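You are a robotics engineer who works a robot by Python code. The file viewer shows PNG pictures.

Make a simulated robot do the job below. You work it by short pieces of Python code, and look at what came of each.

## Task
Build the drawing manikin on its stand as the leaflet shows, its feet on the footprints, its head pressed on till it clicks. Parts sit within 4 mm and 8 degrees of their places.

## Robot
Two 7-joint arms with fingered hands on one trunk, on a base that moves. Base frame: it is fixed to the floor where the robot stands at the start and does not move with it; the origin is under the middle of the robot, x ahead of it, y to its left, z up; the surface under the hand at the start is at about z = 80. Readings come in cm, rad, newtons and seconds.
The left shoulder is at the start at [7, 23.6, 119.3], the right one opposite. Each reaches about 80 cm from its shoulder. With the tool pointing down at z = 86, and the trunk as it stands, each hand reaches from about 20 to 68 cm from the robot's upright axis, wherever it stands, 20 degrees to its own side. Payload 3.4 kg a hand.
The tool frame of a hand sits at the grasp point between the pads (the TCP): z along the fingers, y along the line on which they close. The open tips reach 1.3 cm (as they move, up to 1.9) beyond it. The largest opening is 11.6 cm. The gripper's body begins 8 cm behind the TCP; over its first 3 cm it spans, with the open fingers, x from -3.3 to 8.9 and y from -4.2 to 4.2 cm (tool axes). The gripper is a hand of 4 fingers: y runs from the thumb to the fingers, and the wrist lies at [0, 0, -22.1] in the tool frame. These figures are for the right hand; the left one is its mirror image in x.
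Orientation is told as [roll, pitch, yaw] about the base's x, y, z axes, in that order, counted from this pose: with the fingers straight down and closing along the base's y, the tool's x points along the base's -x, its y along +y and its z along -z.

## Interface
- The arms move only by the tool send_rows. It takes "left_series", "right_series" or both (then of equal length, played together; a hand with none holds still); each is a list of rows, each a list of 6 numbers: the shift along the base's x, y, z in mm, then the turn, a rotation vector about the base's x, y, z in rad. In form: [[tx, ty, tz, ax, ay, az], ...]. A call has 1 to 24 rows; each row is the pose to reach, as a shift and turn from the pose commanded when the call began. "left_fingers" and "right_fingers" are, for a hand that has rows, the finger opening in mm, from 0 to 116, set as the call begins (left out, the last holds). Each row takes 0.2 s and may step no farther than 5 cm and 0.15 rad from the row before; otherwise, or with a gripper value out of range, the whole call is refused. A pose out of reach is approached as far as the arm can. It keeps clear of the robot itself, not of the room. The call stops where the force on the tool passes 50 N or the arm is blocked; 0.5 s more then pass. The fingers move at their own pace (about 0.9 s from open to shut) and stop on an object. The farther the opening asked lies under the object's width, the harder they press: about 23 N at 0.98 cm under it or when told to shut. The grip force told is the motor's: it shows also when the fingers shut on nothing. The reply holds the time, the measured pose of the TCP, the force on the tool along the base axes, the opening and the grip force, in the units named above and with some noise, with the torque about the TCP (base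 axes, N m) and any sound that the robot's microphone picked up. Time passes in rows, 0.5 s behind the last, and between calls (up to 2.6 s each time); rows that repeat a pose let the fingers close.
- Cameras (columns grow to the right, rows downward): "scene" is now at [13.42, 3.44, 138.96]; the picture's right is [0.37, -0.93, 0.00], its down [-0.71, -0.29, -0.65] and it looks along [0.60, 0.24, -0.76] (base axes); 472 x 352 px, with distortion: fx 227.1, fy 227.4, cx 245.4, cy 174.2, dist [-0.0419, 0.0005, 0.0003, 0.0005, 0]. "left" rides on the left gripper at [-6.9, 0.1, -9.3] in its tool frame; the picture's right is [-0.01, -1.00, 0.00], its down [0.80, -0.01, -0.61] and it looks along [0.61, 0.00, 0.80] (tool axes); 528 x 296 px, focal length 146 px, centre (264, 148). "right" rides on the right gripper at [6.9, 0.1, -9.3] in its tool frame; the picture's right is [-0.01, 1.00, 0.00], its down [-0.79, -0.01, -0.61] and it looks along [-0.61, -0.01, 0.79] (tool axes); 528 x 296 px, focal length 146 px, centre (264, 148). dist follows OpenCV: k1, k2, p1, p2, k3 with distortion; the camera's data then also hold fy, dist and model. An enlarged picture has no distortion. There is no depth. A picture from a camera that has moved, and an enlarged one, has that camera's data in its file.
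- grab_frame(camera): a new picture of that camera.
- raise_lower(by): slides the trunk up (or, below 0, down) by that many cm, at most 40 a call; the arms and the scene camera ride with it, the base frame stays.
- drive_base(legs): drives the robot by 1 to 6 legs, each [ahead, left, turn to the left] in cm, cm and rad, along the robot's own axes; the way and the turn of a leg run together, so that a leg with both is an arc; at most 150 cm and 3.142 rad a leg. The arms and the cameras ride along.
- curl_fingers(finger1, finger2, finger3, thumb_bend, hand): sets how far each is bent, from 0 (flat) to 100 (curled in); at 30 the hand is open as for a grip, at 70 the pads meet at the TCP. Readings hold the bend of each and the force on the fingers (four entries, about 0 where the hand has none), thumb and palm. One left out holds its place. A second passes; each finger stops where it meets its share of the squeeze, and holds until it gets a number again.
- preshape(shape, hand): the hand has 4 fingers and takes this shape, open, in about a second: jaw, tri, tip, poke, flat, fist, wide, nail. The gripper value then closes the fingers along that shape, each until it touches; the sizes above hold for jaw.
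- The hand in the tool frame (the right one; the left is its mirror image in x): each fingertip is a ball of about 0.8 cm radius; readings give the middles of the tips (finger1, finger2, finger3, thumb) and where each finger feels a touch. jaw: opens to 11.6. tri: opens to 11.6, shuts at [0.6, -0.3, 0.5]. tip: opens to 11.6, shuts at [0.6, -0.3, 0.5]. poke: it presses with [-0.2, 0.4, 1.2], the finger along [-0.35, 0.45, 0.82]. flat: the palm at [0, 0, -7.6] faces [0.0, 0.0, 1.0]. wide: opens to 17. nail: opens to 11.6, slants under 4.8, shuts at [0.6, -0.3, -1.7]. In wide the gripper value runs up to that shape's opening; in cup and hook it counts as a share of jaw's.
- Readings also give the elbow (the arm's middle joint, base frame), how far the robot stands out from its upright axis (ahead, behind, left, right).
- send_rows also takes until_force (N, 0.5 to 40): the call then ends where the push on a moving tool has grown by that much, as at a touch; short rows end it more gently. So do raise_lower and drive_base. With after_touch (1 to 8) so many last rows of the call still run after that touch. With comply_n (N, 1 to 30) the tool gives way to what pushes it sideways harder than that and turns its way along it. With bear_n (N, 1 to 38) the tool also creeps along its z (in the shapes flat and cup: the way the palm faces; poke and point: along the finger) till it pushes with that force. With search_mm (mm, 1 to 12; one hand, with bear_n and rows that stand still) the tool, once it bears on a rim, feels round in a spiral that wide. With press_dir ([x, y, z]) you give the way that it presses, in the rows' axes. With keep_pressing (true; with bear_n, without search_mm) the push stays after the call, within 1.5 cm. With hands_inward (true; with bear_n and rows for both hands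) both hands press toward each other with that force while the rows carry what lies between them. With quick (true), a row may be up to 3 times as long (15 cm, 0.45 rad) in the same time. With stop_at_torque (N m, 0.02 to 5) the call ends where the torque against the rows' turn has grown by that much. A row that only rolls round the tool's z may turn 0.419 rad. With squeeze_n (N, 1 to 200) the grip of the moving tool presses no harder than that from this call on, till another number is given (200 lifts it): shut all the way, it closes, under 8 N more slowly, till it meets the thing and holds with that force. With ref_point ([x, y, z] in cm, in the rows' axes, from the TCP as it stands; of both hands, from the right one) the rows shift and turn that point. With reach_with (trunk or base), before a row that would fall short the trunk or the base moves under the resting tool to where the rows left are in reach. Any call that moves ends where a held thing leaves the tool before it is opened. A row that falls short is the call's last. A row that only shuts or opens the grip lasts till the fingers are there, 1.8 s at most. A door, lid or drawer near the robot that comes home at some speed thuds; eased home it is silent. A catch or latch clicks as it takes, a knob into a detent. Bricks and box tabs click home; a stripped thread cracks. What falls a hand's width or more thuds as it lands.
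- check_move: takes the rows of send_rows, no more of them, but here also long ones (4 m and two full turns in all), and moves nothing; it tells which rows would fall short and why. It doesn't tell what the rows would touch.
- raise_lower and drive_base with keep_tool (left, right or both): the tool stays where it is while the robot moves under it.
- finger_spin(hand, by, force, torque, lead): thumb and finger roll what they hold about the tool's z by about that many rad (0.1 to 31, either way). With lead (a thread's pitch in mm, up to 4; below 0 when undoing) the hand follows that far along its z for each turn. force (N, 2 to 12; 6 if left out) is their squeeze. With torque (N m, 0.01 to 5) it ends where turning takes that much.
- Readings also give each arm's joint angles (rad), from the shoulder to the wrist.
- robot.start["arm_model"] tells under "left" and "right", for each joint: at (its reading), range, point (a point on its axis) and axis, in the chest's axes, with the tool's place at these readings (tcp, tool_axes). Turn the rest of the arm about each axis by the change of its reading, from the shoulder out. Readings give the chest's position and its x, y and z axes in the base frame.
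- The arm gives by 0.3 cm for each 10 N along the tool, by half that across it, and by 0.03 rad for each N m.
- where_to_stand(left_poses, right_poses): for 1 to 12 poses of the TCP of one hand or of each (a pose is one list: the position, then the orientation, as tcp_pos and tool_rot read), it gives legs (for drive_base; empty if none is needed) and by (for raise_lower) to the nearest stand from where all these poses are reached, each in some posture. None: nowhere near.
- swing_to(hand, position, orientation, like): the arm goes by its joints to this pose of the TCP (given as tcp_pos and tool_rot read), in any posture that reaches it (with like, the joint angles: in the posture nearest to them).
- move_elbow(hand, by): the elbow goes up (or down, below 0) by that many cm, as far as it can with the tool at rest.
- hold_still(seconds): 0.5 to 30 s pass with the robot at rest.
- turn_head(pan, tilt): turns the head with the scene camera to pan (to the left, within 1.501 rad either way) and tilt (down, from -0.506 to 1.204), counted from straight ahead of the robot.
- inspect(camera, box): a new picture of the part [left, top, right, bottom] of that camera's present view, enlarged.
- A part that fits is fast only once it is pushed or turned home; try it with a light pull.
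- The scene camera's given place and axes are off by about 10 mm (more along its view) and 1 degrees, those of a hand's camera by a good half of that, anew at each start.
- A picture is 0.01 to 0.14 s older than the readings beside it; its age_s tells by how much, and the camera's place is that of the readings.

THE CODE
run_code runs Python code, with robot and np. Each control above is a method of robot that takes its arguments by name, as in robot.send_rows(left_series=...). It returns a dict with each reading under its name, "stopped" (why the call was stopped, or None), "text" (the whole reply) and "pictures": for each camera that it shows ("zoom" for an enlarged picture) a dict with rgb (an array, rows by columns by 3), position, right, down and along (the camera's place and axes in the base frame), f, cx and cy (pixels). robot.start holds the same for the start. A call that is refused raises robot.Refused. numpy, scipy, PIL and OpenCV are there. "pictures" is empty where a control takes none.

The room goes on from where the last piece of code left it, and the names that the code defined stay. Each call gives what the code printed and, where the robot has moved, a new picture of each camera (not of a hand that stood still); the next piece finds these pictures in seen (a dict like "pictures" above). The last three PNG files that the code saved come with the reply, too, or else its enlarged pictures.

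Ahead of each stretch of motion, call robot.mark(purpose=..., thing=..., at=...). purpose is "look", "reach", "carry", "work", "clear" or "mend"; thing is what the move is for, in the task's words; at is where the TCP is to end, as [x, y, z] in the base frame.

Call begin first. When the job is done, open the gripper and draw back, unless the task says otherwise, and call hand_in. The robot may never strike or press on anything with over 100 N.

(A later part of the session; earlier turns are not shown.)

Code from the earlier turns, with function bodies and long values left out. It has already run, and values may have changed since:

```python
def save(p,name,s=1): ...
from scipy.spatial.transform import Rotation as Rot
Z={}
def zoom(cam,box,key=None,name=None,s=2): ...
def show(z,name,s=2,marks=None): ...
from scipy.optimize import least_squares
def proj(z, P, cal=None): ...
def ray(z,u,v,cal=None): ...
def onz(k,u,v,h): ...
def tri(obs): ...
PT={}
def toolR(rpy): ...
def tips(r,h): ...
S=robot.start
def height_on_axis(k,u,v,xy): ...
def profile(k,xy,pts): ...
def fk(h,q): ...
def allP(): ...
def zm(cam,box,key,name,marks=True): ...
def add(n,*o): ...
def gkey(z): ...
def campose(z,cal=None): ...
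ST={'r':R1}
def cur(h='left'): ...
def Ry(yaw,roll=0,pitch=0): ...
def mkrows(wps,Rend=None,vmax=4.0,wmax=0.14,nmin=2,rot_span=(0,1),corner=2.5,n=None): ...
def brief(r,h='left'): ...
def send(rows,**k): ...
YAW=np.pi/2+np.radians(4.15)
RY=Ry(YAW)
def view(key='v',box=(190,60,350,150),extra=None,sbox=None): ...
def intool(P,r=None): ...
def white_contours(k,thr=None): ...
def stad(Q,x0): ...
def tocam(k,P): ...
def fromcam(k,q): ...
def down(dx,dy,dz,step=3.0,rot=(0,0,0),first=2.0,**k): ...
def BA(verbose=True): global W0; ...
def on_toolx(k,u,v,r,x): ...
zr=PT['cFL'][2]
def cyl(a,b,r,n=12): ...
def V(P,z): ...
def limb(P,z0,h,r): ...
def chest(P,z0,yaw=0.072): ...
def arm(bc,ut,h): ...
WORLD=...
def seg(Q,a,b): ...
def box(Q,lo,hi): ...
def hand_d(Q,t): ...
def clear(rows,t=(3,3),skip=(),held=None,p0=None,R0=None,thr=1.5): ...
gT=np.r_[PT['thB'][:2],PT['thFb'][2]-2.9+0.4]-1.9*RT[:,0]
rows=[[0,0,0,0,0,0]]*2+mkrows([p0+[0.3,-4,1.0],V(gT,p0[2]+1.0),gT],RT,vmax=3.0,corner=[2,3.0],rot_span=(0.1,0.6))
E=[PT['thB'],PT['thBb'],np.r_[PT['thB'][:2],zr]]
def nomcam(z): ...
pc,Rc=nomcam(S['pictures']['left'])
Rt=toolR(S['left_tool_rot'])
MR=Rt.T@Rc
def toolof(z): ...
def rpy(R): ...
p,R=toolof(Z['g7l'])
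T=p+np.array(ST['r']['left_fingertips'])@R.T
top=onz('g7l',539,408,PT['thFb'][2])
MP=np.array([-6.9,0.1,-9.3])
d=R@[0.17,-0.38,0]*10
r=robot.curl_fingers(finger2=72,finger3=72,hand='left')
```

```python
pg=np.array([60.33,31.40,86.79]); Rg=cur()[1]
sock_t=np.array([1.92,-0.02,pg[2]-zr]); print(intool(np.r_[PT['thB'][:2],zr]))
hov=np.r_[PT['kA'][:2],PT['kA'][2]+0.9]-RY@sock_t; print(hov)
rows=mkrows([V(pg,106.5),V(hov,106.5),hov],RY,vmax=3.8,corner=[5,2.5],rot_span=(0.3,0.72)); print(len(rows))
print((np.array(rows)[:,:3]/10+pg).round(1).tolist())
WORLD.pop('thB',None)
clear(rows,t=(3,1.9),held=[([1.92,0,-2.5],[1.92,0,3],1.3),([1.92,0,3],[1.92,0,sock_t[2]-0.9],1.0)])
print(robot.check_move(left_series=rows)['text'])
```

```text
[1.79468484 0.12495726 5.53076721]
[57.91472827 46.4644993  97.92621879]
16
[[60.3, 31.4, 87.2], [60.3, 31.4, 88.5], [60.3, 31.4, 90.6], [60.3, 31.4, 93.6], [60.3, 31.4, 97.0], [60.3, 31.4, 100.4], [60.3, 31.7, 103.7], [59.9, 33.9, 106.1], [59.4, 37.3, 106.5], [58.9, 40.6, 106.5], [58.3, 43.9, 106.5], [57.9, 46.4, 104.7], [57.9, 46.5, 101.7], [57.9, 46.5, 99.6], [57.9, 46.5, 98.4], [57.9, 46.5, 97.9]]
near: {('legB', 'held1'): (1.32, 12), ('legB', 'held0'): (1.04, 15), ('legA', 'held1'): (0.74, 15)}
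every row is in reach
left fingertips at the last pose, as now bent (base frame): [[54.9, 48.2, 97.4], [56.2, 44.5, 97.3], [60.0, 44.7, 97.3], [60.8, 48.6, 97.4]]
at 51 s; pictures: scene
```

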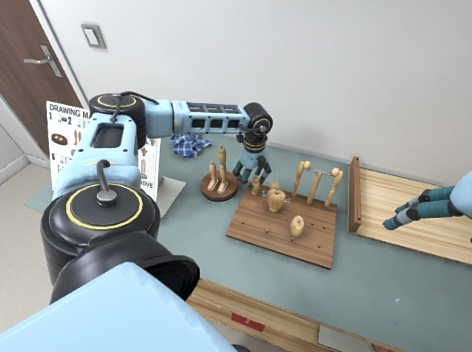

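```python
robot.mark(purpose='carry',thing='thigh',at=(hov-[0,0,2.4]).round(1).tolist())
r=send(rows)
kAb=PT['kA']-[0,0,1.3]
view('h4',extra=[PT['kA'],kAb],box=(180,105,340,215))
z=zoom('left',(215,88,303,137),'h4l3'); show(z,'c.png',marks=proj(z,[PT['kA'],kAb])/2-0.5); print(proj(z,[PT['kA'],kAb]))
```

```text
t 54.2 stop: None | pos [57.92, 46.5, 97.91] rot [0.002, 0.004, 1.645] F [-0.3, -0.7, -0.4] T [0.0, 0.02, 0.01] gap 4.48 grip 3.2
  tips [[-1.83, 2.95, 0.47], [1.92, 1.85, 0.55], [1.96, -1.95, 0.58], [-1.97, -3.03, 0.45]] ff [0.1, 3.1, 3.1, 0.1, 0.0, 0.0] q [1.316, 1.758, -1.328, 1.688, -1.524, 1.555, 0.506] elbow [28.98, 56.64, 120.35]
  > left_touch: [-, [1.97, 1.24, 0.63], [1.82, -1.38, 0.56], -]
  > left joints allow a turn about the tool's z of: [3.491, -2.443]
[[505.09706059 452.21363202]
 [507.69510164 393.3411581 ]]
at 54 s; pictures: scene, left, a.png, b.png, c.png
```

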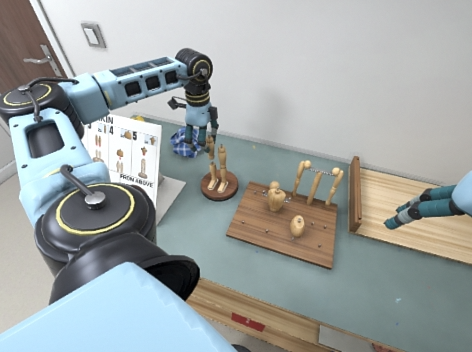

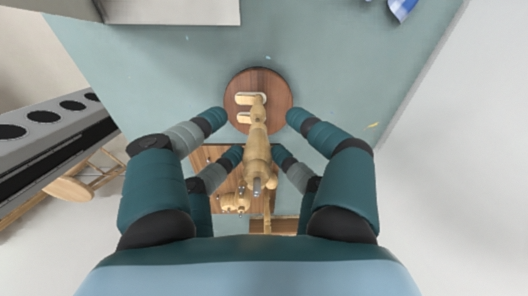

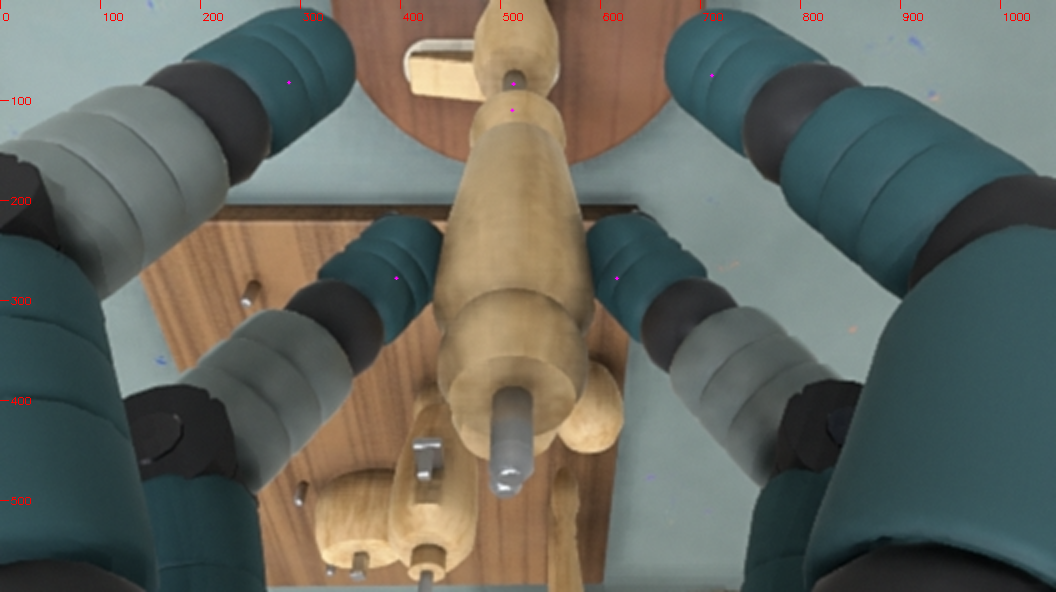

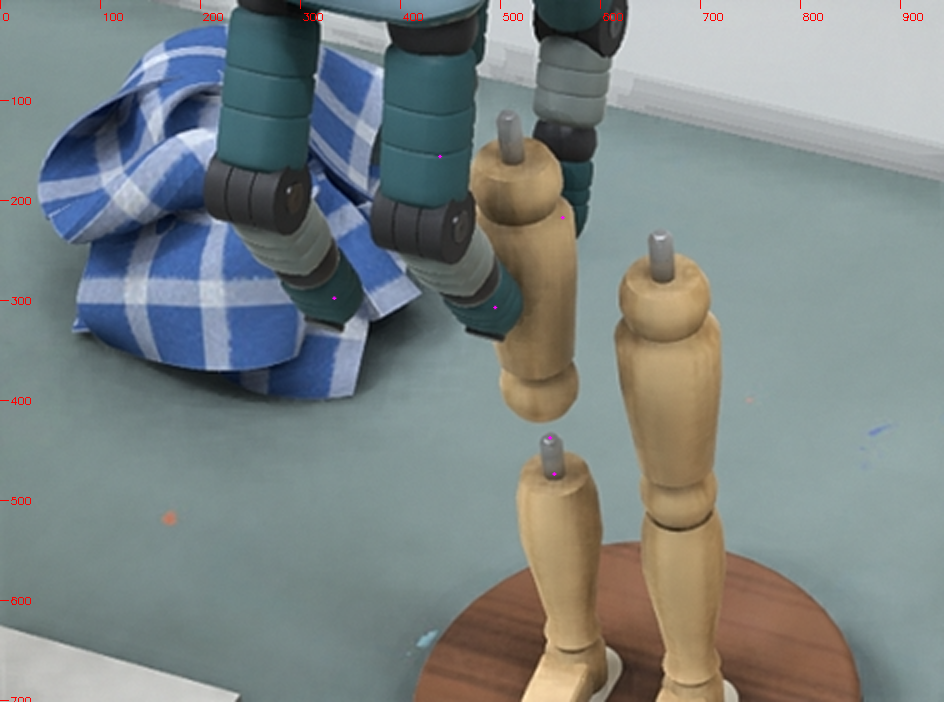

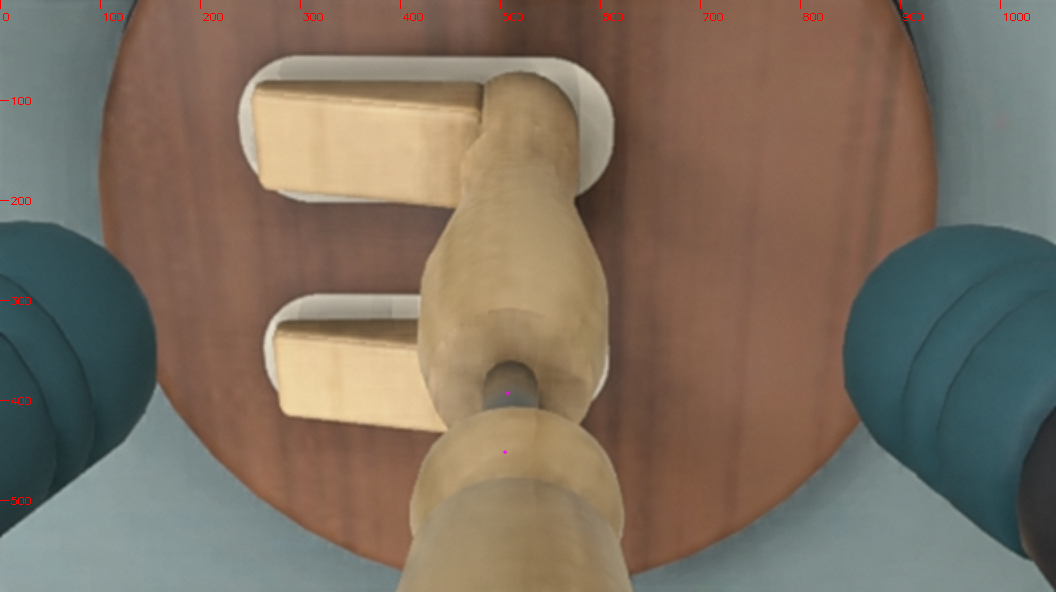

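```python
t1=onz('g7l',539,408,PT['thFb'][2]); t2=onz('g7l',540,486,PT['thF'][2]); print(t1,t2)
sock0=V((t1+t2)/2,zr); uv=proj(Z['g7l'],sock0); print(uv)
q=tocam('g7l',sock0); s_now=fromcam('h4l',q)
s_now=onz('h4l',uv[0]-18,uv[1]-10,s_now[2]); print('socket',s_now)
peg=onz('h4l3',511,387,kAb[2]); print('peg',peg, peg-s_now)
print('top',onz('h4l',513,473,s_now[2]+PT['thF'][2]-zr),onz('h4s',508,116,s_now[2]+PT['thF'][2]-zr))
b=onz('h4s',539,384,s_now[2]+0.95); pk=onz('h4s',551,438,PT['kA'][2]); print('scene: ball centre',b,'peg',pk,(pk-b)@[-0.547,0.837,0])
print('hipB',onz('h4s',660,235,PT['kA'][2]+7.9))
```

```text
[59.23065427 29.98595141 89.1524401 ] [59.2636751  30.02048346 90.47332542]
[537.4676406  127.24930322]
socket [58.22978271 44.8589895  92.32153288]
peg [58.10514393 44.63051292 90.19330968] [-0.12463878 -0.22847658 -2.1282232 ]
top [ 58.27675127  44.9763633  101.53776741] [ 58.29044783  44.8095479  101.53776741]
scene: ball centre [58.12033834 44.72701482 93.27153288] peg [58.07936206 44.52827259 91.49330968] -0.14393322062208283
hipB [58.14470653 40.83781299 99.39330968]
at 54 s; pictures: none, as the robot has not moved
```

```python
r=down(-1.1,-2.3,27,until_force=3)
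view('i4',extra=[PT['kA'],kAb],box=(180,105,340,215))
```

```text
t 57.0 stop: stopped in row 10 (left hand): the force on the tool changed by as much as was asked; the commanded pose now lies on the row's line, as far along as the tool got | pos [57.88, 46.31, 95.51] rot [0.0, 0.004, 1.645] F [0.0, 0.6, -0.5] T [0.0, -0.01, -0.02] gap 4.48 grip 3.0
  tips [[-1.83, 2.95, 0.47], [1.89, 1.75, 0.59], [1.87, -1.84, 0.6], [-1.97, -3.03, 0.45]] ff [0.1, 2.8, 2.8, 0.1, 0.0, 0.0] q [1.278, 1.758, -1.367, 1.698, -1.527, 1.478, 0.515] elbow [29.14, 56.61, 120.32]
  > left_touch: [-, [1.89, 1.19, 0.65], [1.83, -1.24, 0.52], -]
  > left joints allow a turn about the tool's z of: [3.491, -2.443]
  > stopped in row 10 (left hand): the force on the tool changed by as much as was asked; the commanded pose now lies on the row's line, as far along as the tool got
  moved [-0.04 -0.19 -2.4 ]
at 57 s; pictures: scene, left, a.png, b.png
```

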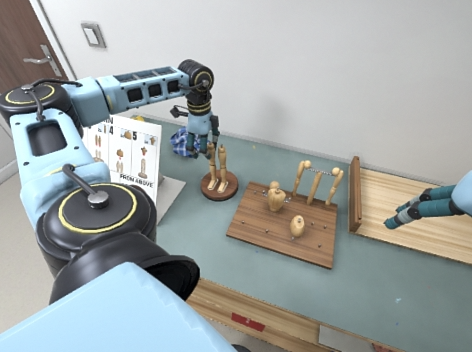

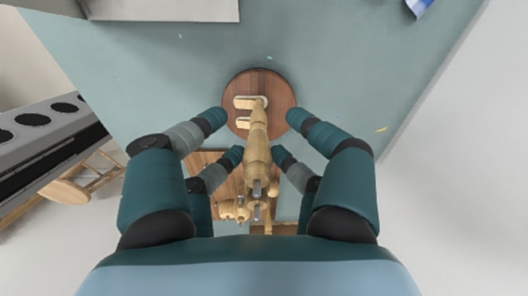

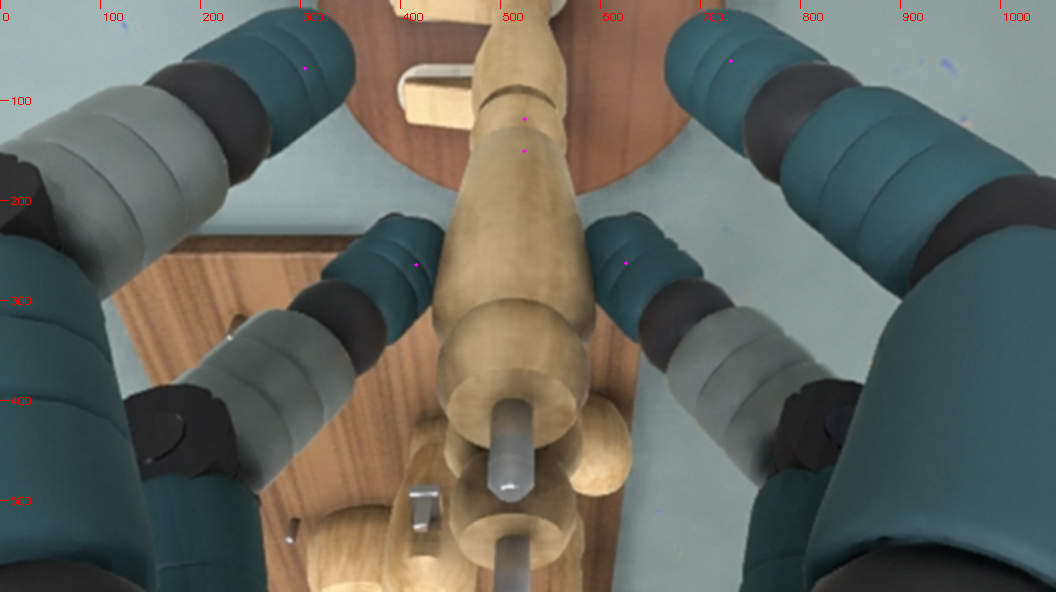

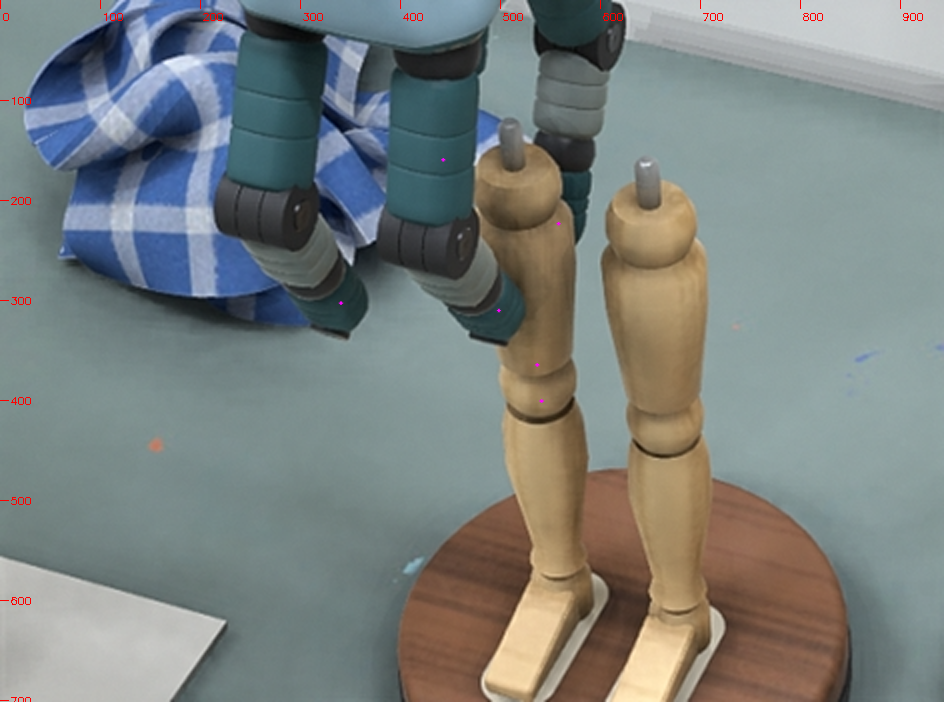

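```python
from scipy.ndimage import map_coordinates, gaussian_filter
from scipy.optimize import minimize
def edgefit(k,z,x0,W=10,show_name=None,arc=(0,2*np.pi),fix=()):
    im=gaussian_filter(np.array(Z[k]['rgb'],float),(0.7,0.7,0)); x=np.array(x0,float); t=np.linspace(arc[0],arc[1],90,endpoint=False)
    def pts(x,t):
        c,s=np.cos(x[4]),np.sin(x[4]); e=np.stack([x[2]*np.cos(t),x[3]*np.sin(t)],1)@np.array([[c,s],[-s,c]])+x[:2]
        return proj(Z[k],np.c_[e,np.full(len(t),z)])
    free=[i for i in range(5) if i not in fix]
    for w in (W,W/2,3):
        P=pts(x,t); T=pts(x,t+1e-3)-P; N=np.c_[T[:,1],-T[:,0]]; N/=np.linalg.norm(N,axis=1)[:,None]
        o=np.arange(-w,w+.01,0.25); Sx=P[:,None,:]+o[None,:,None]*N[:,None,:]
        prof=np.stack([map_coordinates(im[...,c],[Sx[...,1]/2-.5,Sx[...,0]/2-.5],order=3,mode='nearest') for c in range(3)],-1)
        g=np.linalg.norm(np.gradient(prof,axis=1),axis=2); j=g.argmax(1); Q=P+o[j][:,None]*N; wt=np.sqrt(np.minimum(g.max(1)/np.median(g.max(1)),1.5))
        def f(y):
            xx=x.copy(); xx[free]=y; return ((pts(xx,t)-Q)*N).sum(1)*wt
        s=least_squares(f,x[free],loss='cauchy',f_scale=0.8); x[free]=s.x
    if show_name: show(Z[k],show_name,marks=pts(x,t[::3])/2-0.5)
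    return x,np.median(np.abs(s.fun))
zpt=PT['pel'][2]-1.31
for k in ['s3','s12','r3','l11','g5s','g3s']:
    x,e=edgefit(k,zpt,[*PT['pel'][:2],2.15,1.42,0.15],W=14 if k=='l11' else 8,show_name={'s12':'a.png','l11':'b.png'}.get(k)); print(k,x[:4].round(2),np.degrees(x[4]).round(1),round(e,2))
def on_tooly(k,u,v,p0,R,y):
    p,d=ray(Z[k],u,v); p=(p-p0)@R; d=d@R; return p+d*(y-p[1])/d[1]
pp,RR=toolof(Z['i3l'])
for y in (1.2,2.0): print([on_tooly('s18',u,v,pp,RR,y).round(1) for u,v in [(160,30),(232,111),(255,45),(400,98)]])
```

```text
s3 [51.67 13.93  2.18  1.41] 15.0 0.17
s12 [51.67 13.93  2.17  1.4 ] 15.1 0.02
r3 [51.7  13.95  2.17  1.4 ] 14.9 0.22
l11 [51.69 13.9   2.18  1.41] 15.0 0.25
g5s [51.7  13.93  2.18  1.4 ] 15.0 0.21
g3s [51.7  13.92  2.17  1.4 ] 15.1 0.3
[array([ -8.9,   1.2, -11.9]), array([ -7.4,   1.2, -10.2]), array([ -6.6,   1.2, -12.1]), array([ -3.2,   1.2, -11.5])]
[array([ -8.4,   2. , -12.5]), array([ -6.9,   2. , -10.8]), array([ -6.1,   2. , -12.6]), array([ -2.8,   2. , -12.1])]
at 57 s; pictures: a.png, b.png
```

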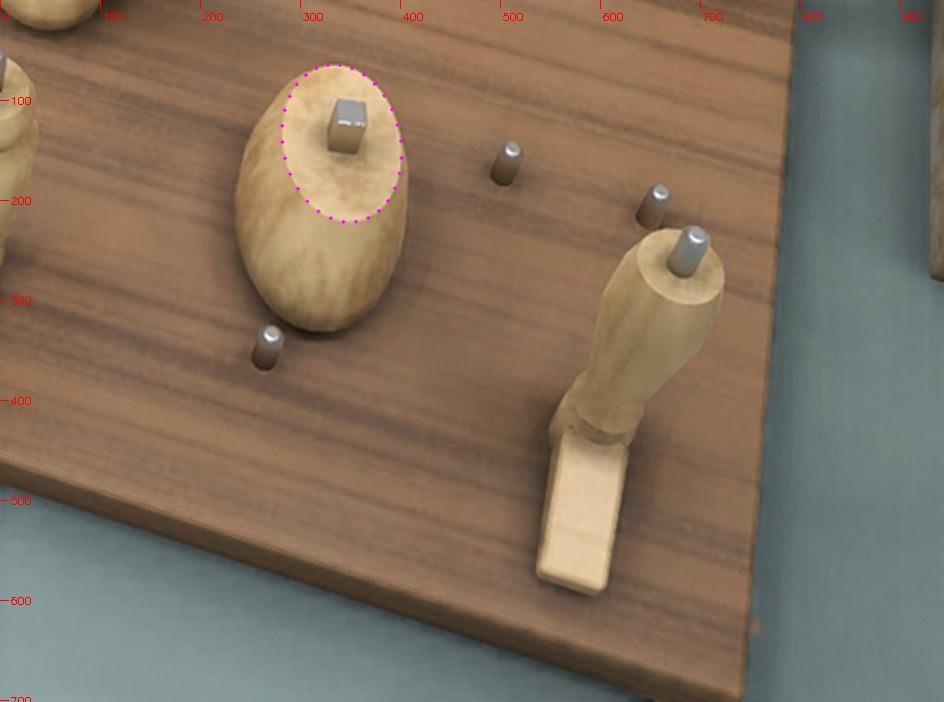

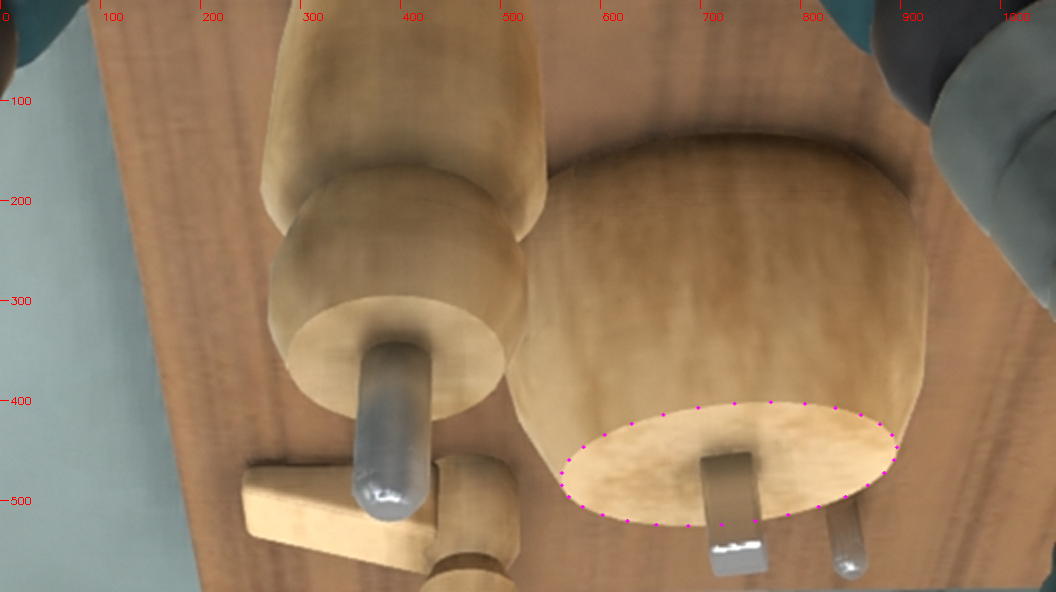

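```python
def hand_d(Q,t):
    D={}
    for nm,sx,sy,tt in [('f1',-1,1,t[0]),('th',-1,-1,t[0]),('f2',1,1,t[1]),('f3',1,-1,t[1])]:
        k=4.1+0.53*tt; tip=[1.9*sx,sy*tt,0.45]; kn=[1.9*sx,sy*k,-4.7]; mid=[1.9*sx,sy*(tt+k)/2+sy*0.2,-2.0]
        D[nm]=np.minimum.reduce([seg(Q,tip,mid)-0.85,seg(Q,mid,kn)-1.05,np.linalg.norm(Q-kn,axis=1)-1.45,seg(Q,kn,[1.9*sx,sy*3,-9])-1.25])
    D['body']=box(Q,[-3.3,-4.2,-14],[3.3,4.2,-7.6]); D['cam']=box(Q,[-8.9,-1.6,-14],[-3.3,1.6,-9]); D['box']=box(Q,[3.3,-2.5,-15],[5.5,2.5,-9]); D['wrist']=seg(Q,[0,0,-15],[0,0,-24])-5
    return D
WORLD['legA']=limb(PT['kA'],82.2,16,1.3)
pelc=np.array([51.69,13.93]); RP=Ry(np.radians(15.0))
def rotz(Q,c,a):
    M=Rot.from_euler('z',a).as_matrix(); c=np.r_[c[:2],0]; return (Q-c)@M.T+c
def pelvis(c,z0,a): return rotz(np.vstack([cyl(V(c,z0+0.3),V(c,z0+2.8),(3.1,2.05),24),cyl(V(c,z0+2.8),V(c,z0+4.1),(2.4,1.6),20),cyl(V(c,z0+4),V(c,z0+5.4),0.45,4)]),c,a)
WORLD['pelvis']=pelvis(pelc,zr,np.radians(15))
p0,_=cur()
gP=V(pelc,zr+1.75+0.45)
back=RP[:,0]*2.0
rows=[[0,0,0,0,0,0]]*2+mkrows([p0+[0,0,7.5],V(gP+back,101),gP+back+[0,0,2.0],gP],RP,vmax=4.5,wmax=0.148,corner=[3,7,1.5],rot_span=(0.12,0.8)); print(len(rows),gP)
print((np.array(rows)[:,:3]/10+p0).round(1).tolist()); clear(rows,t=(3.2,3.2))
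print(robot.check_move(left_series=rows)['text'])
```

```text
21 [51.69       13.93       83.45709089]
[[57.9, 46.3, 95.5], [57.9, 46.3, 95.5], [57.9, 46.3, 95.9], [57.9, 46.3, 97.2], [57.9, 46.3, 99.2], [57.7, 45.8, 102.0], [56.9, 42.4, 102.8], [56.0, 38.6, 102.5], [55.0, 34.8, 102.3], [54.1, 31.0, 102.1], [53.2, 27.2, 101.8], [52.2, 23.4, 101.6], [51.3, 19.6, 101.3], [50.4, 16.0, 100.1], [49.9, 13.8, 97.0], [49.8, 13.4, 93.1], [49.8, 13.4, 89.4], [49.8, 13.4, 86.5], [50.6, 13.6, 84.6], [51.4, 13.9, 83.7], [51.7, 13.9, 83.5]]
near: {('legA', 'f2'): (1.13, 3), ('legA', 'f3'): (0.99, 2), ('pelvis', 'f1'): (0.38, 18), ('pelvis', 'th'): (0.38, 18), ('pelvis', 'f2'): (0.62, 20), ('pelvis', 'f3'): (0.62, 20), ('chest', 'f1'): (0.84, 20), ('armL', 'cam'): (0.74, 20), ('post', 'cam'): (0.83, 20)}
every row is in reach
left fingertips at the last pose, as now bent (base frame): [[52.8, 17.3, 83.0], [49.4, 15.1, 82.9], [50.3, 11.7, 82.8], [54.3, 11.5, 83.0]]
at 57 s; pictures: scene
```

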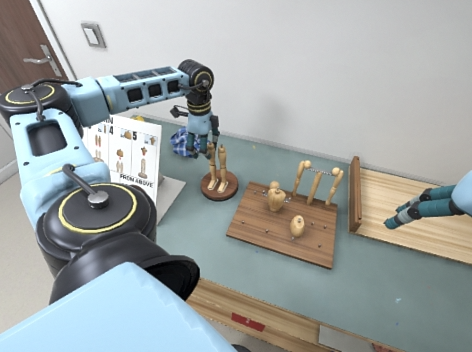

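```python
robot.mark(purpose='reach',thing='pelvis',at=gP.round(1).tolist())
r=send(rows,left_fingers=50)
E=[PT['pel'],V(pelc,zpt)]
view('g9',extra=E,box=(175,85,345,190))
x,e=edgefit('g9l',zpt,[*pelc,2.175,1.405,0.262],W=16,show_name='a.png'); print(x.round(3),np.degrees(x[4]),e)
p,R=toolof(Z['g9l']); print(p,rpy(R),(V(x,zpt)-p)@R)
zm('scene',[175,120,253,178],'s19','c.png',False)
```

```text
t 62.3 stop: None | pos [51.66, 13.78, 83.73] rot [0.003, 0.001, 0.263] F [-0.3, 0.7, 0.1] T [-0.03, 0.01, 0.0] gap 5.05 grip 0.1
  tips [[-1.86, 3.35, 0.58], [2.01, 3.43, 0.55], [1.89, -3.2, 0.43], [-1.83, -3.32, 0.54]] ff [0.1, 0.1, 0.0, 0.0, 0.0, 0.1] q [1.138, 0.977, -1.44, 1.819, -1.866, 1.408, 0.042] elbow [42.19, 42.19, 111.48]
  > left joints allow a turn about the tool's z of: [2.967, -2.967]
[51.7   13.834  2.18   1.41   0.259] 14.811036426153818 0.29659716108512457
[51.64624062 13.81163622 83.71543198] [ 0.00138069 -0.00064359  0.26328726] [-0.0591455   0.01005    -1.66420167]
s19 {'pA': (472, 697), 'kA': (448, 485)}
at 62 s; pictures: scene, left, b.png, a.png, c.png
```

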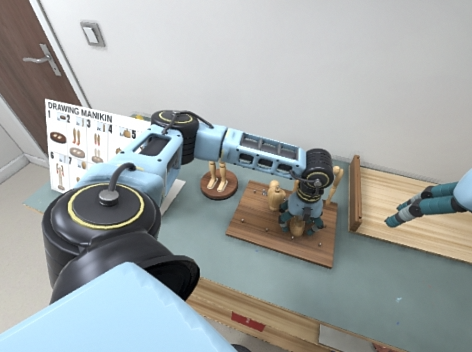

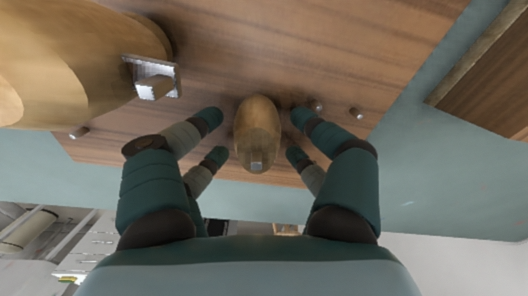

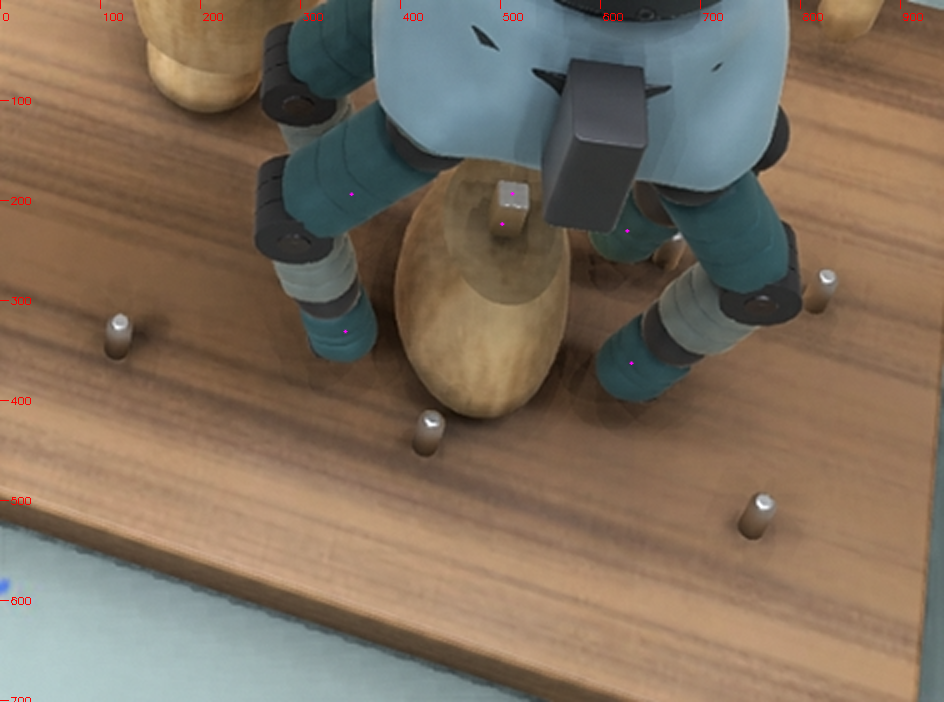

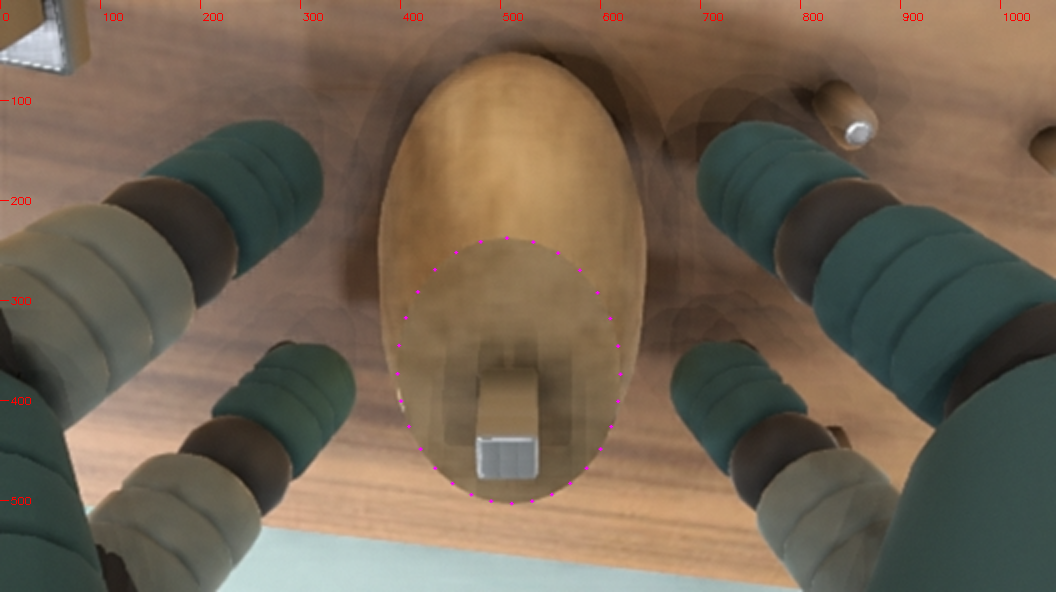

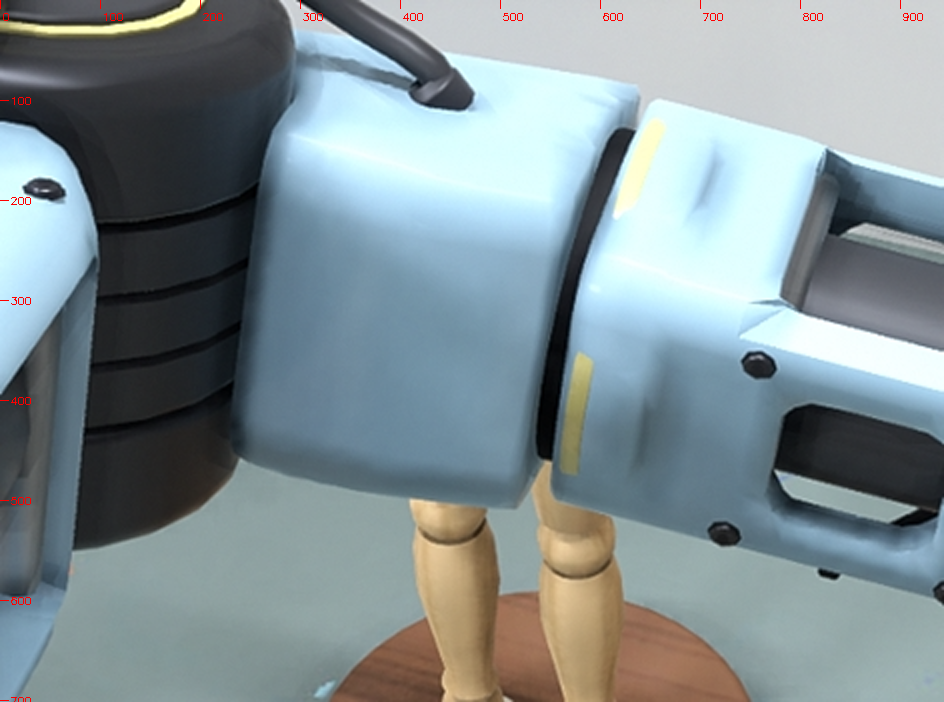

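```python
r=send([[0,0,-2.5,0,0,0]]*2,left_fingers=20,squeeze_n=16)
zoom('left',(175,85,345,190),'g10l')
x,e=edgefit('g10l',zpt,x,W=16,show_name='c.png'); print(x.round(3),np.degrees(x[4]),e)
pg=np.array([51.66,13.80,83.47])
hipc=np.array([58.15,42.72])
pre=V(hipc,103.0)+RY[:,0]*5.2
rows=mkrows([pg+[0,0,1.8],pg+RP[:,0]*2+[0,0,4],V(pg+RP[:,0]*2,100),pre],RY,vmax=4.2,wmax=0.148,corner=[0.8,1.4,7],rot_span=(0.25,0.97)); print(len(rows))
print((np.array(rows)[:,:3]/10+pg).round(1).tolist())
WORLD.pop('pelvis',None)
clear(rows,t=(2.4,2.4),held=[([-1.2,0,0.2],[1.2,0,0.2],2.1)])
print(robot.check_move(left_series=rows)['text'])
```

```text
t 63.2 stop: None | pos [51.58, 13.76, 83.26] rot [0.001, -0.001, 0.263] F [-0.5, 0.4, -1.7] T [-0.01, 0.03, -0.02] gap 3.06 grip 10.9
  tips [[-1.9, 2.13, 0.41], [1.87, 2.24, 0.38], [1.83, -2.27, 0.39], [-1.93, -2.11, 0.23]] ff [11.7, 11.3, 10.8, 0.0, 11.1, 0.0] q [1.133, 0.972, -1.443, 1.815, -1.873, 1.401, 0.044] elbow [41.96, 42.36, 111.3]
  > left_touch: [[-1.6, 1.71, 0.57], [1.57, 1.67, 0.42], [1.58, -1.74, 0.37], [-1.64, -1.65, 0.37]]
  > left joints allow a turn about the tool's z of: [2.967, -2.967]
[51.567 13.924  2.213  1.428  0.275] 15.774666985707336 0.31456938643498034
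18
[[51.7, 13.8, 83.8], [51.7, 13.8, 84.8], [51.0, 13.6, 86.3], [49.9, 13.3, 88.3], [49.8, 13.3, 91.3], [49.8, 13.3, 94.3], [50.0, 13.9, 97.3], [50.7, 15.8, 99.6], [51.6, 18.4, 100.7], [52.7, 21.2, 101.2], [53.7, 24.1, 101.5], [54.7, 26.9, 101.9], [55.8, 29.8, 102.2], [56.8, 32.5, 102.6], [57.6, 34.7, 102.9], [58.1, 36.3, 103.1], [58.5, 37.3, 103.2], [58.6, 37.6, 103.2]]
near: {('chest', 'f1'): (1.03, 1), ('armL', 'cam'): (0.85, 1), ('post', 'cam'): (0.92, 1)}
every row is in reach
left fingertips at the last pose, as now bent (base frame): [[56.3, 39.4, 102.6], [56.6, 35.6, 102.5], [61.0, 35.9, 102.5], [60.6, 39.7, 102.5]]
at 63 s; pictures: scene, left, c.png
```

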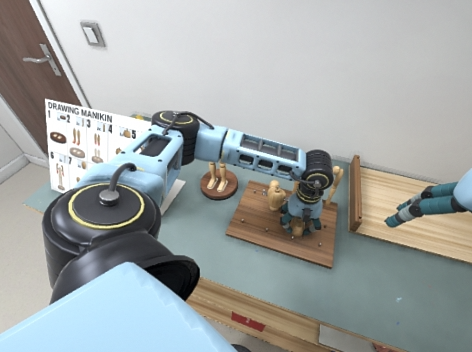

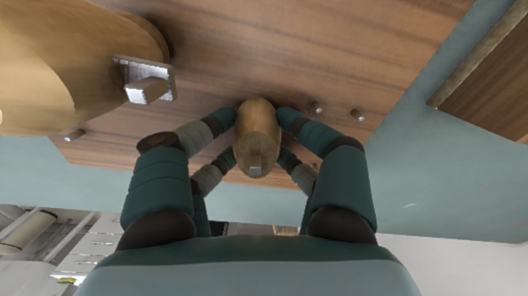

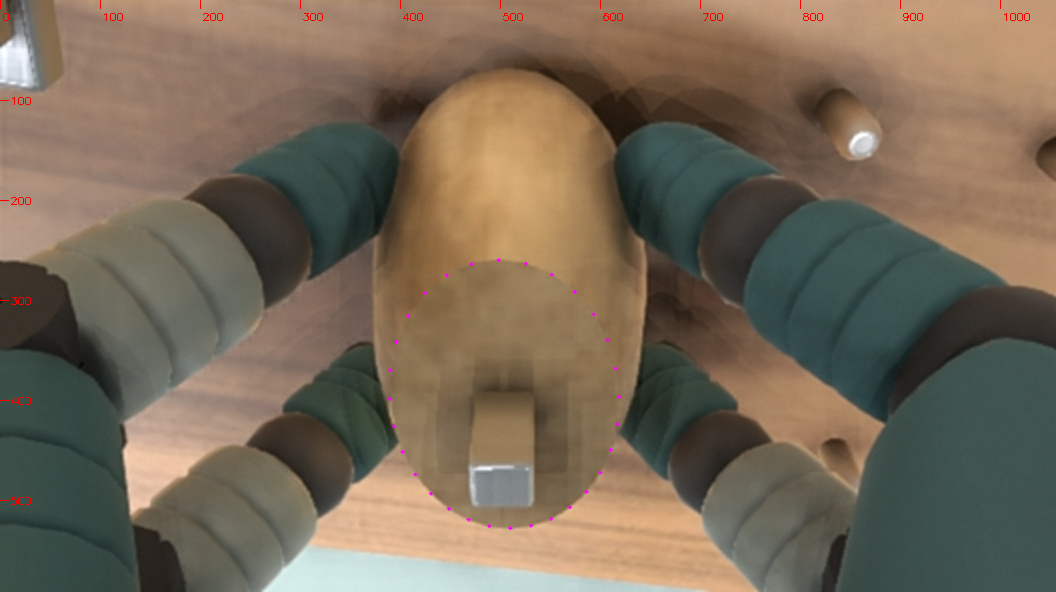

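```python
robot.mark(purpose='carry',thing='pelvis',at=V(hipc,100.3).round(1).tolist())
r=send(rows)
hA=np.array([58.05,44.55,99.4]); hB=np.array([58.2,40.88,99.4])
view('h5',extra=[hA,hB],box=(175,85,345,190))
z=zoom('left',(205,25,305,100),'h5l3'); show(z,'c.png',marks=proj(z,[hA,hB])/2-0.5); print(proj(z,[hA,hB]))
```

```text
t 67.6 stop: None | pos [58.61, 37.73, 102.97] rot [0.005, -0.004, 1.64] F [0.3, 0.8, -0.7] T [-0.01, 0.01, 0.02] gap 3.03 grip 11.5
  tips [[-1.95, 2.17, 0.39], [1.87, 2.24, 0.38], [1.83, -2.27, 0.39], [-1.85, -2.06, 0.38]] ff [10.0, 10.1, 10.5, 0.0, 10.0, 0.0] q [1.318, 1.562, -1.117, 1.744, -1.539, 1.772, 0.75] elbow [33.42, 54.16, 119.19]
  > left_touch: [[-1.56, 1.68, 0.51], [1.69, 1.71, 0.42], [1.57, -1.69, 0.48], [-1.59, -1.75, 0.53]]
  > left joints allow a turn about the tool's z of: [3.665, -2.269]
[[528.10599963  74.82419809]
 [527.58257282 494.90550255]]
at 68 s; pictures: scene, left, a.png, b.png, c.png
```

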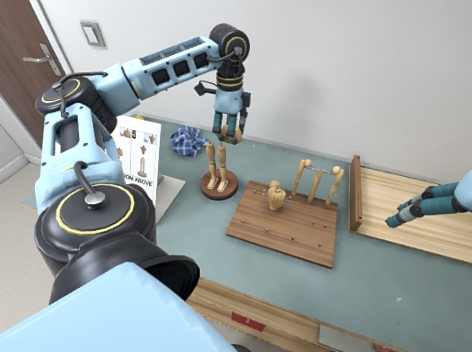

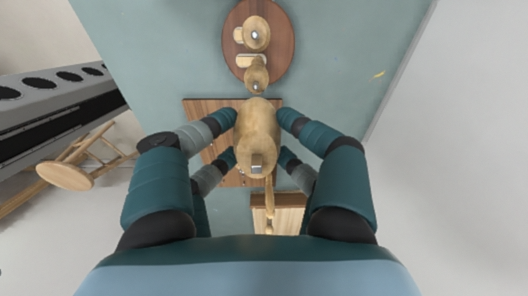

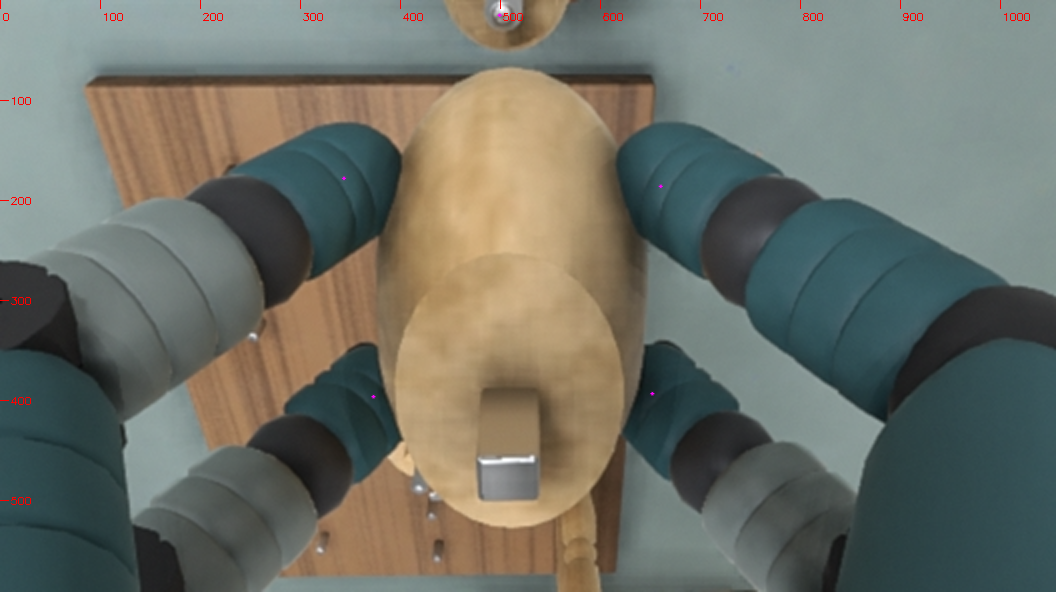

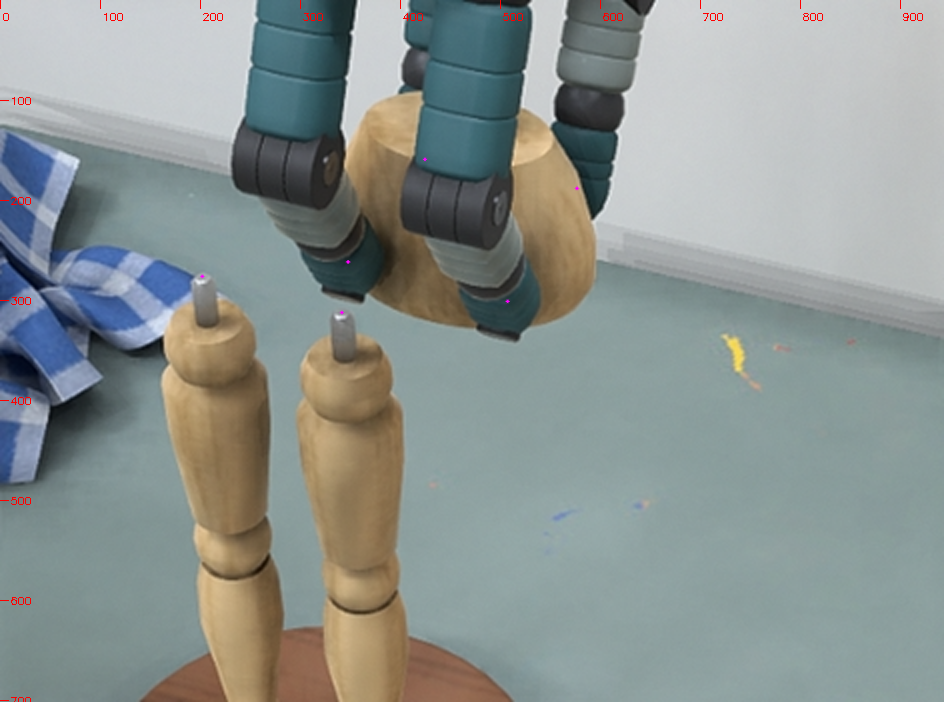

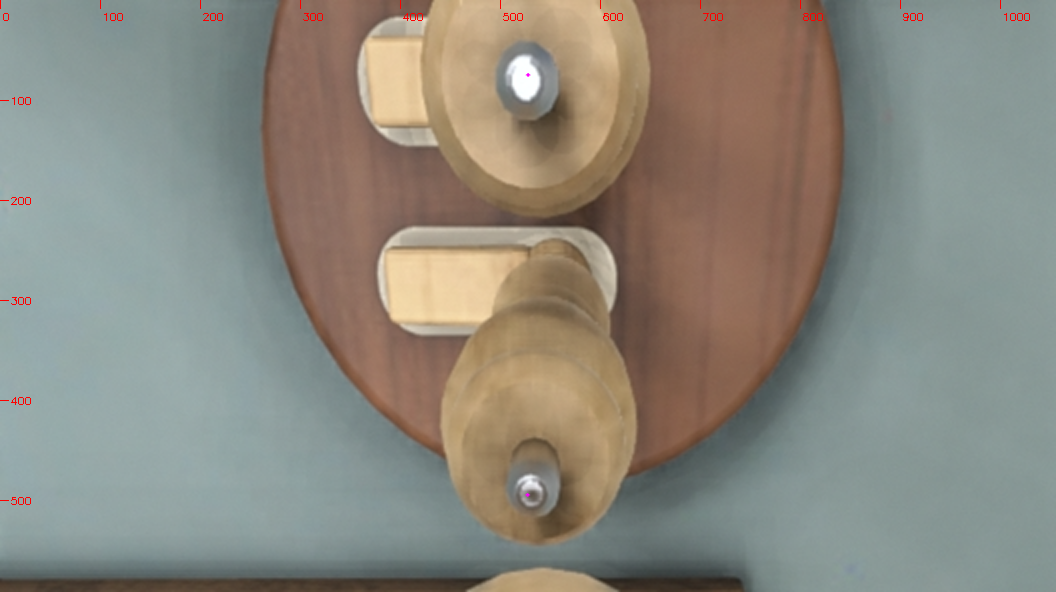

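```python
print('tri',tri([('h5l3',525,78),('h5s',202,279)]),tri([('h5l3',531,494),('h5s',342,316)]))
zh=99.3
hA=onz('h5l3',525,78,zh); hB=onz('h5l3',531,494,zh); print(hA,hB,np.linalg.norm(hA-hB),np.degrees(np.arctan2(*(hA-hB)[1::-1])))
def ell_at(k,x0,z0,a=2.175,b=1.405):
    z=z0
    for i in range(3):
        x,e=edgefit(k,z,x0,W=16 if i==0 else 6); pc=campose(Z[k])[0]; sc=np.sqrt(a*b/(x[2]*x[3]))
        c=pc+(V(x,z)-pc)*sc; z=c[2]; x0=[c[0],c[1],a,b,x[4]]
    return c,x,e
c0,x0_,e=ell_at('g9l',[51.7,13.834,2.18,1.41,0.259],zpt); print('rest',c0,x0_,e)
cg=onz('h5l',510,385,103+ (zpt-83.47))
c1,x1_,e=ell_at('h5l',[cg[0],cg[1],2.18,1.41,YAW],cg[2]); print('now',c1,x1_,np.degrees(x1_[4]),e)
def posefit(k0,O0,R0,feats,k1,O1,R1,prior_z=0.05):
    L=[(onz(k0,u,v,O0[2]+dz)-O0)@R0 for (u,v,dz,u1,v1,wu,wv) in feats]; L=np.array(L); U=np.array([f[3:5] for f in feats],float); Wt=np.array([f[5:7] for f in feats],float)
    def f(x):
        R=Rot.from_rotvec(x[3:]).as_matrix()@R1
        return np.r_[((proj(Z[k1],O1+x[:3]+L@R.T)-U)*Wt).ravel(),x[2]/prior_z,x[3:]/0.03]
    s=least_squares(f,np.zeros(6)); print('res',s.fun.round(1)); return O1+s.x[:3],Rot.from_rotvec(s.x[3:]).as_matrix()@R1
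Rz=lambda a: Rot.from_euler('z',a).as_matrix()
H=zpt-zr
feats=[(476,437,H+1.31,476,457,1,1),(538,437,H+1.31,539,457,1,1),(538,479,H+1.31,539,499,1,1),(477,479,H+1.31,478,499,1,1),(481,367,H,481,389,.7,.7),(537,367,H,538,389,.7,.7),(516,53,.8,512,68,.2,1),(378,250,1.4,377,265,1,.05),(647,255,1.4,648,270,1,.05)]
for t in np.linspace(0,2*np.pi,8,endpoint=False):
    a=proj(Z['g9l'],c0+Rz(x0_[4])@[x0_[2]*np.cos(t),x0_[3]*np.sin(t),0]); b=proj(Z['h5l'],c1+Rz(x1_[4])@[x1_[2]*np.cos(t),x1_[3]*np.sin(t),0])
    feats.append((a[0],a[1],H,b[0],b[1],1,1))
Op,Rp=posefit('g9l',c0-[0,0,H],Rz(x0_[4]),feats,'h5l',c1-[0,0,H],Rz(x1_[4]),0.1)
print(Op,np.degrees(Rot.from_matrix(Rp).as_euler('xyz')))
```

```text
tri [58.01478383 44.53419305 99.35277801] [58.22324751 40.87713375 99.28846196]
[58.01884105 44.52466302 99.3       ] [58.23502105 40.86503281 99.3       ] 3.666009692299461 93.38062152818588
rest [51.72019868 13.83847711 85.40360397] [51.72024803 13.83848807  2.17346706  1.40596996  0.2583897 ] 0.3075425013103887
now [ 58.5856424   38.32111276 105.2976124 ] [58.58573565 38.30902777  2.2065755   1.39027482  1.84675188] 105.81108835270649 1.433063482390458
res [-11.3  -5.7  -9.5 -16.1   4.  -12.6   1.2  -2.9  -5.9  -7.3  -5.2 -14.3
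  -9.4 -16.9  -5.    0.8  -0.7  -1.8   6.6  12.7   6.7  10.8   4.3   8.4
   2.4   7.3   2.    6.8   2.2   6.6   2.7   7.7   4.2  10.9  -0.8  -1.
   0.   -0. ]
[ 58.63259179  38.00921395 101.09371763] [  0.48582021   1.59359191 105.7803808 ]
at 68 s; pictures: none, as the robot has not moved
```

```python
c10,x10,e=ell_at('g10l',[51.567,13.924,2.2,1.42,0.275],zpt); print(c10,x10,e)
cg=fromcam('h5l',tocam('g10l',c10)); print(cg)
c1,x1_,e=ell_at('h5l',[cg[0],cg[1],2.18,1.41,YAW],cg[2]); print('now',c1,x1_,np.degrees(x1_[4]),e)
edgefit('h5l',c1[2],x1_,W=4,show_name='a.png')
feats=feats[:9]
for t in np.linspace(0,2*np.pi,8,endpoint=False):
    a=proj(Z['g9l'],c0+Rz(x0_[4])@[x0_[2]*np.cos(t),x0_[3]*np.sin(t),0]); b=proj(Z['h5l'],c1+Rz(x1_[4])@[x1_[2]*np.cos(t),x1_[3]*np.sin(t),0])
    feats.append((a[0],a[1],H,b[0],b[1],1,1))
Op,Rp=posefit('g9l',c0-[0,0,H],Rz(x0_[4]),feats,'h5l',c1-[0,0,H],Rz(x1_[4]),0.1)
print(Op,np.degrees(Rot.from_matrix(Rp).as_euler('xyz')), toolof(Z['h5l'])[0])
```

```text
[51.68077816 13.94828401 85.51001662] [51.68142839 13.94842384  2.17569576  1.40427583  0.27520436] 0.2917401357033115
[ 58.61230114  37.76939979 105.10351163]
now [ 58.66691805  37.8612735  105.14485825] [58.66692166 37.86108677  2.19663744  1.39123808  1.631637  ] 93.48591397897532 0.2462689319786991
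res [-0.3  0.3  0.6  0.3  0.4  2.  -1.5  2.1 -0.2 -2.   0.1 -2.   0.9  1.6
 -1.   0.2  1.1  0.2  0.3  0.3  1.  -0.1  0.4 -0.5 -0.1 -0.1  0.  -0.
  0.1 -0.9 -0.4 -1.6 -0.7 -0.8 -1.1 -1.   0.2  0. ]
[ 58.64773654  37.6544741  100.90777563] [ 0.40323047  1.66268376 93.50841331] [ 58.65702091  37.73521722 102.9951902 ]
at 68 s; pictures: a.png
```

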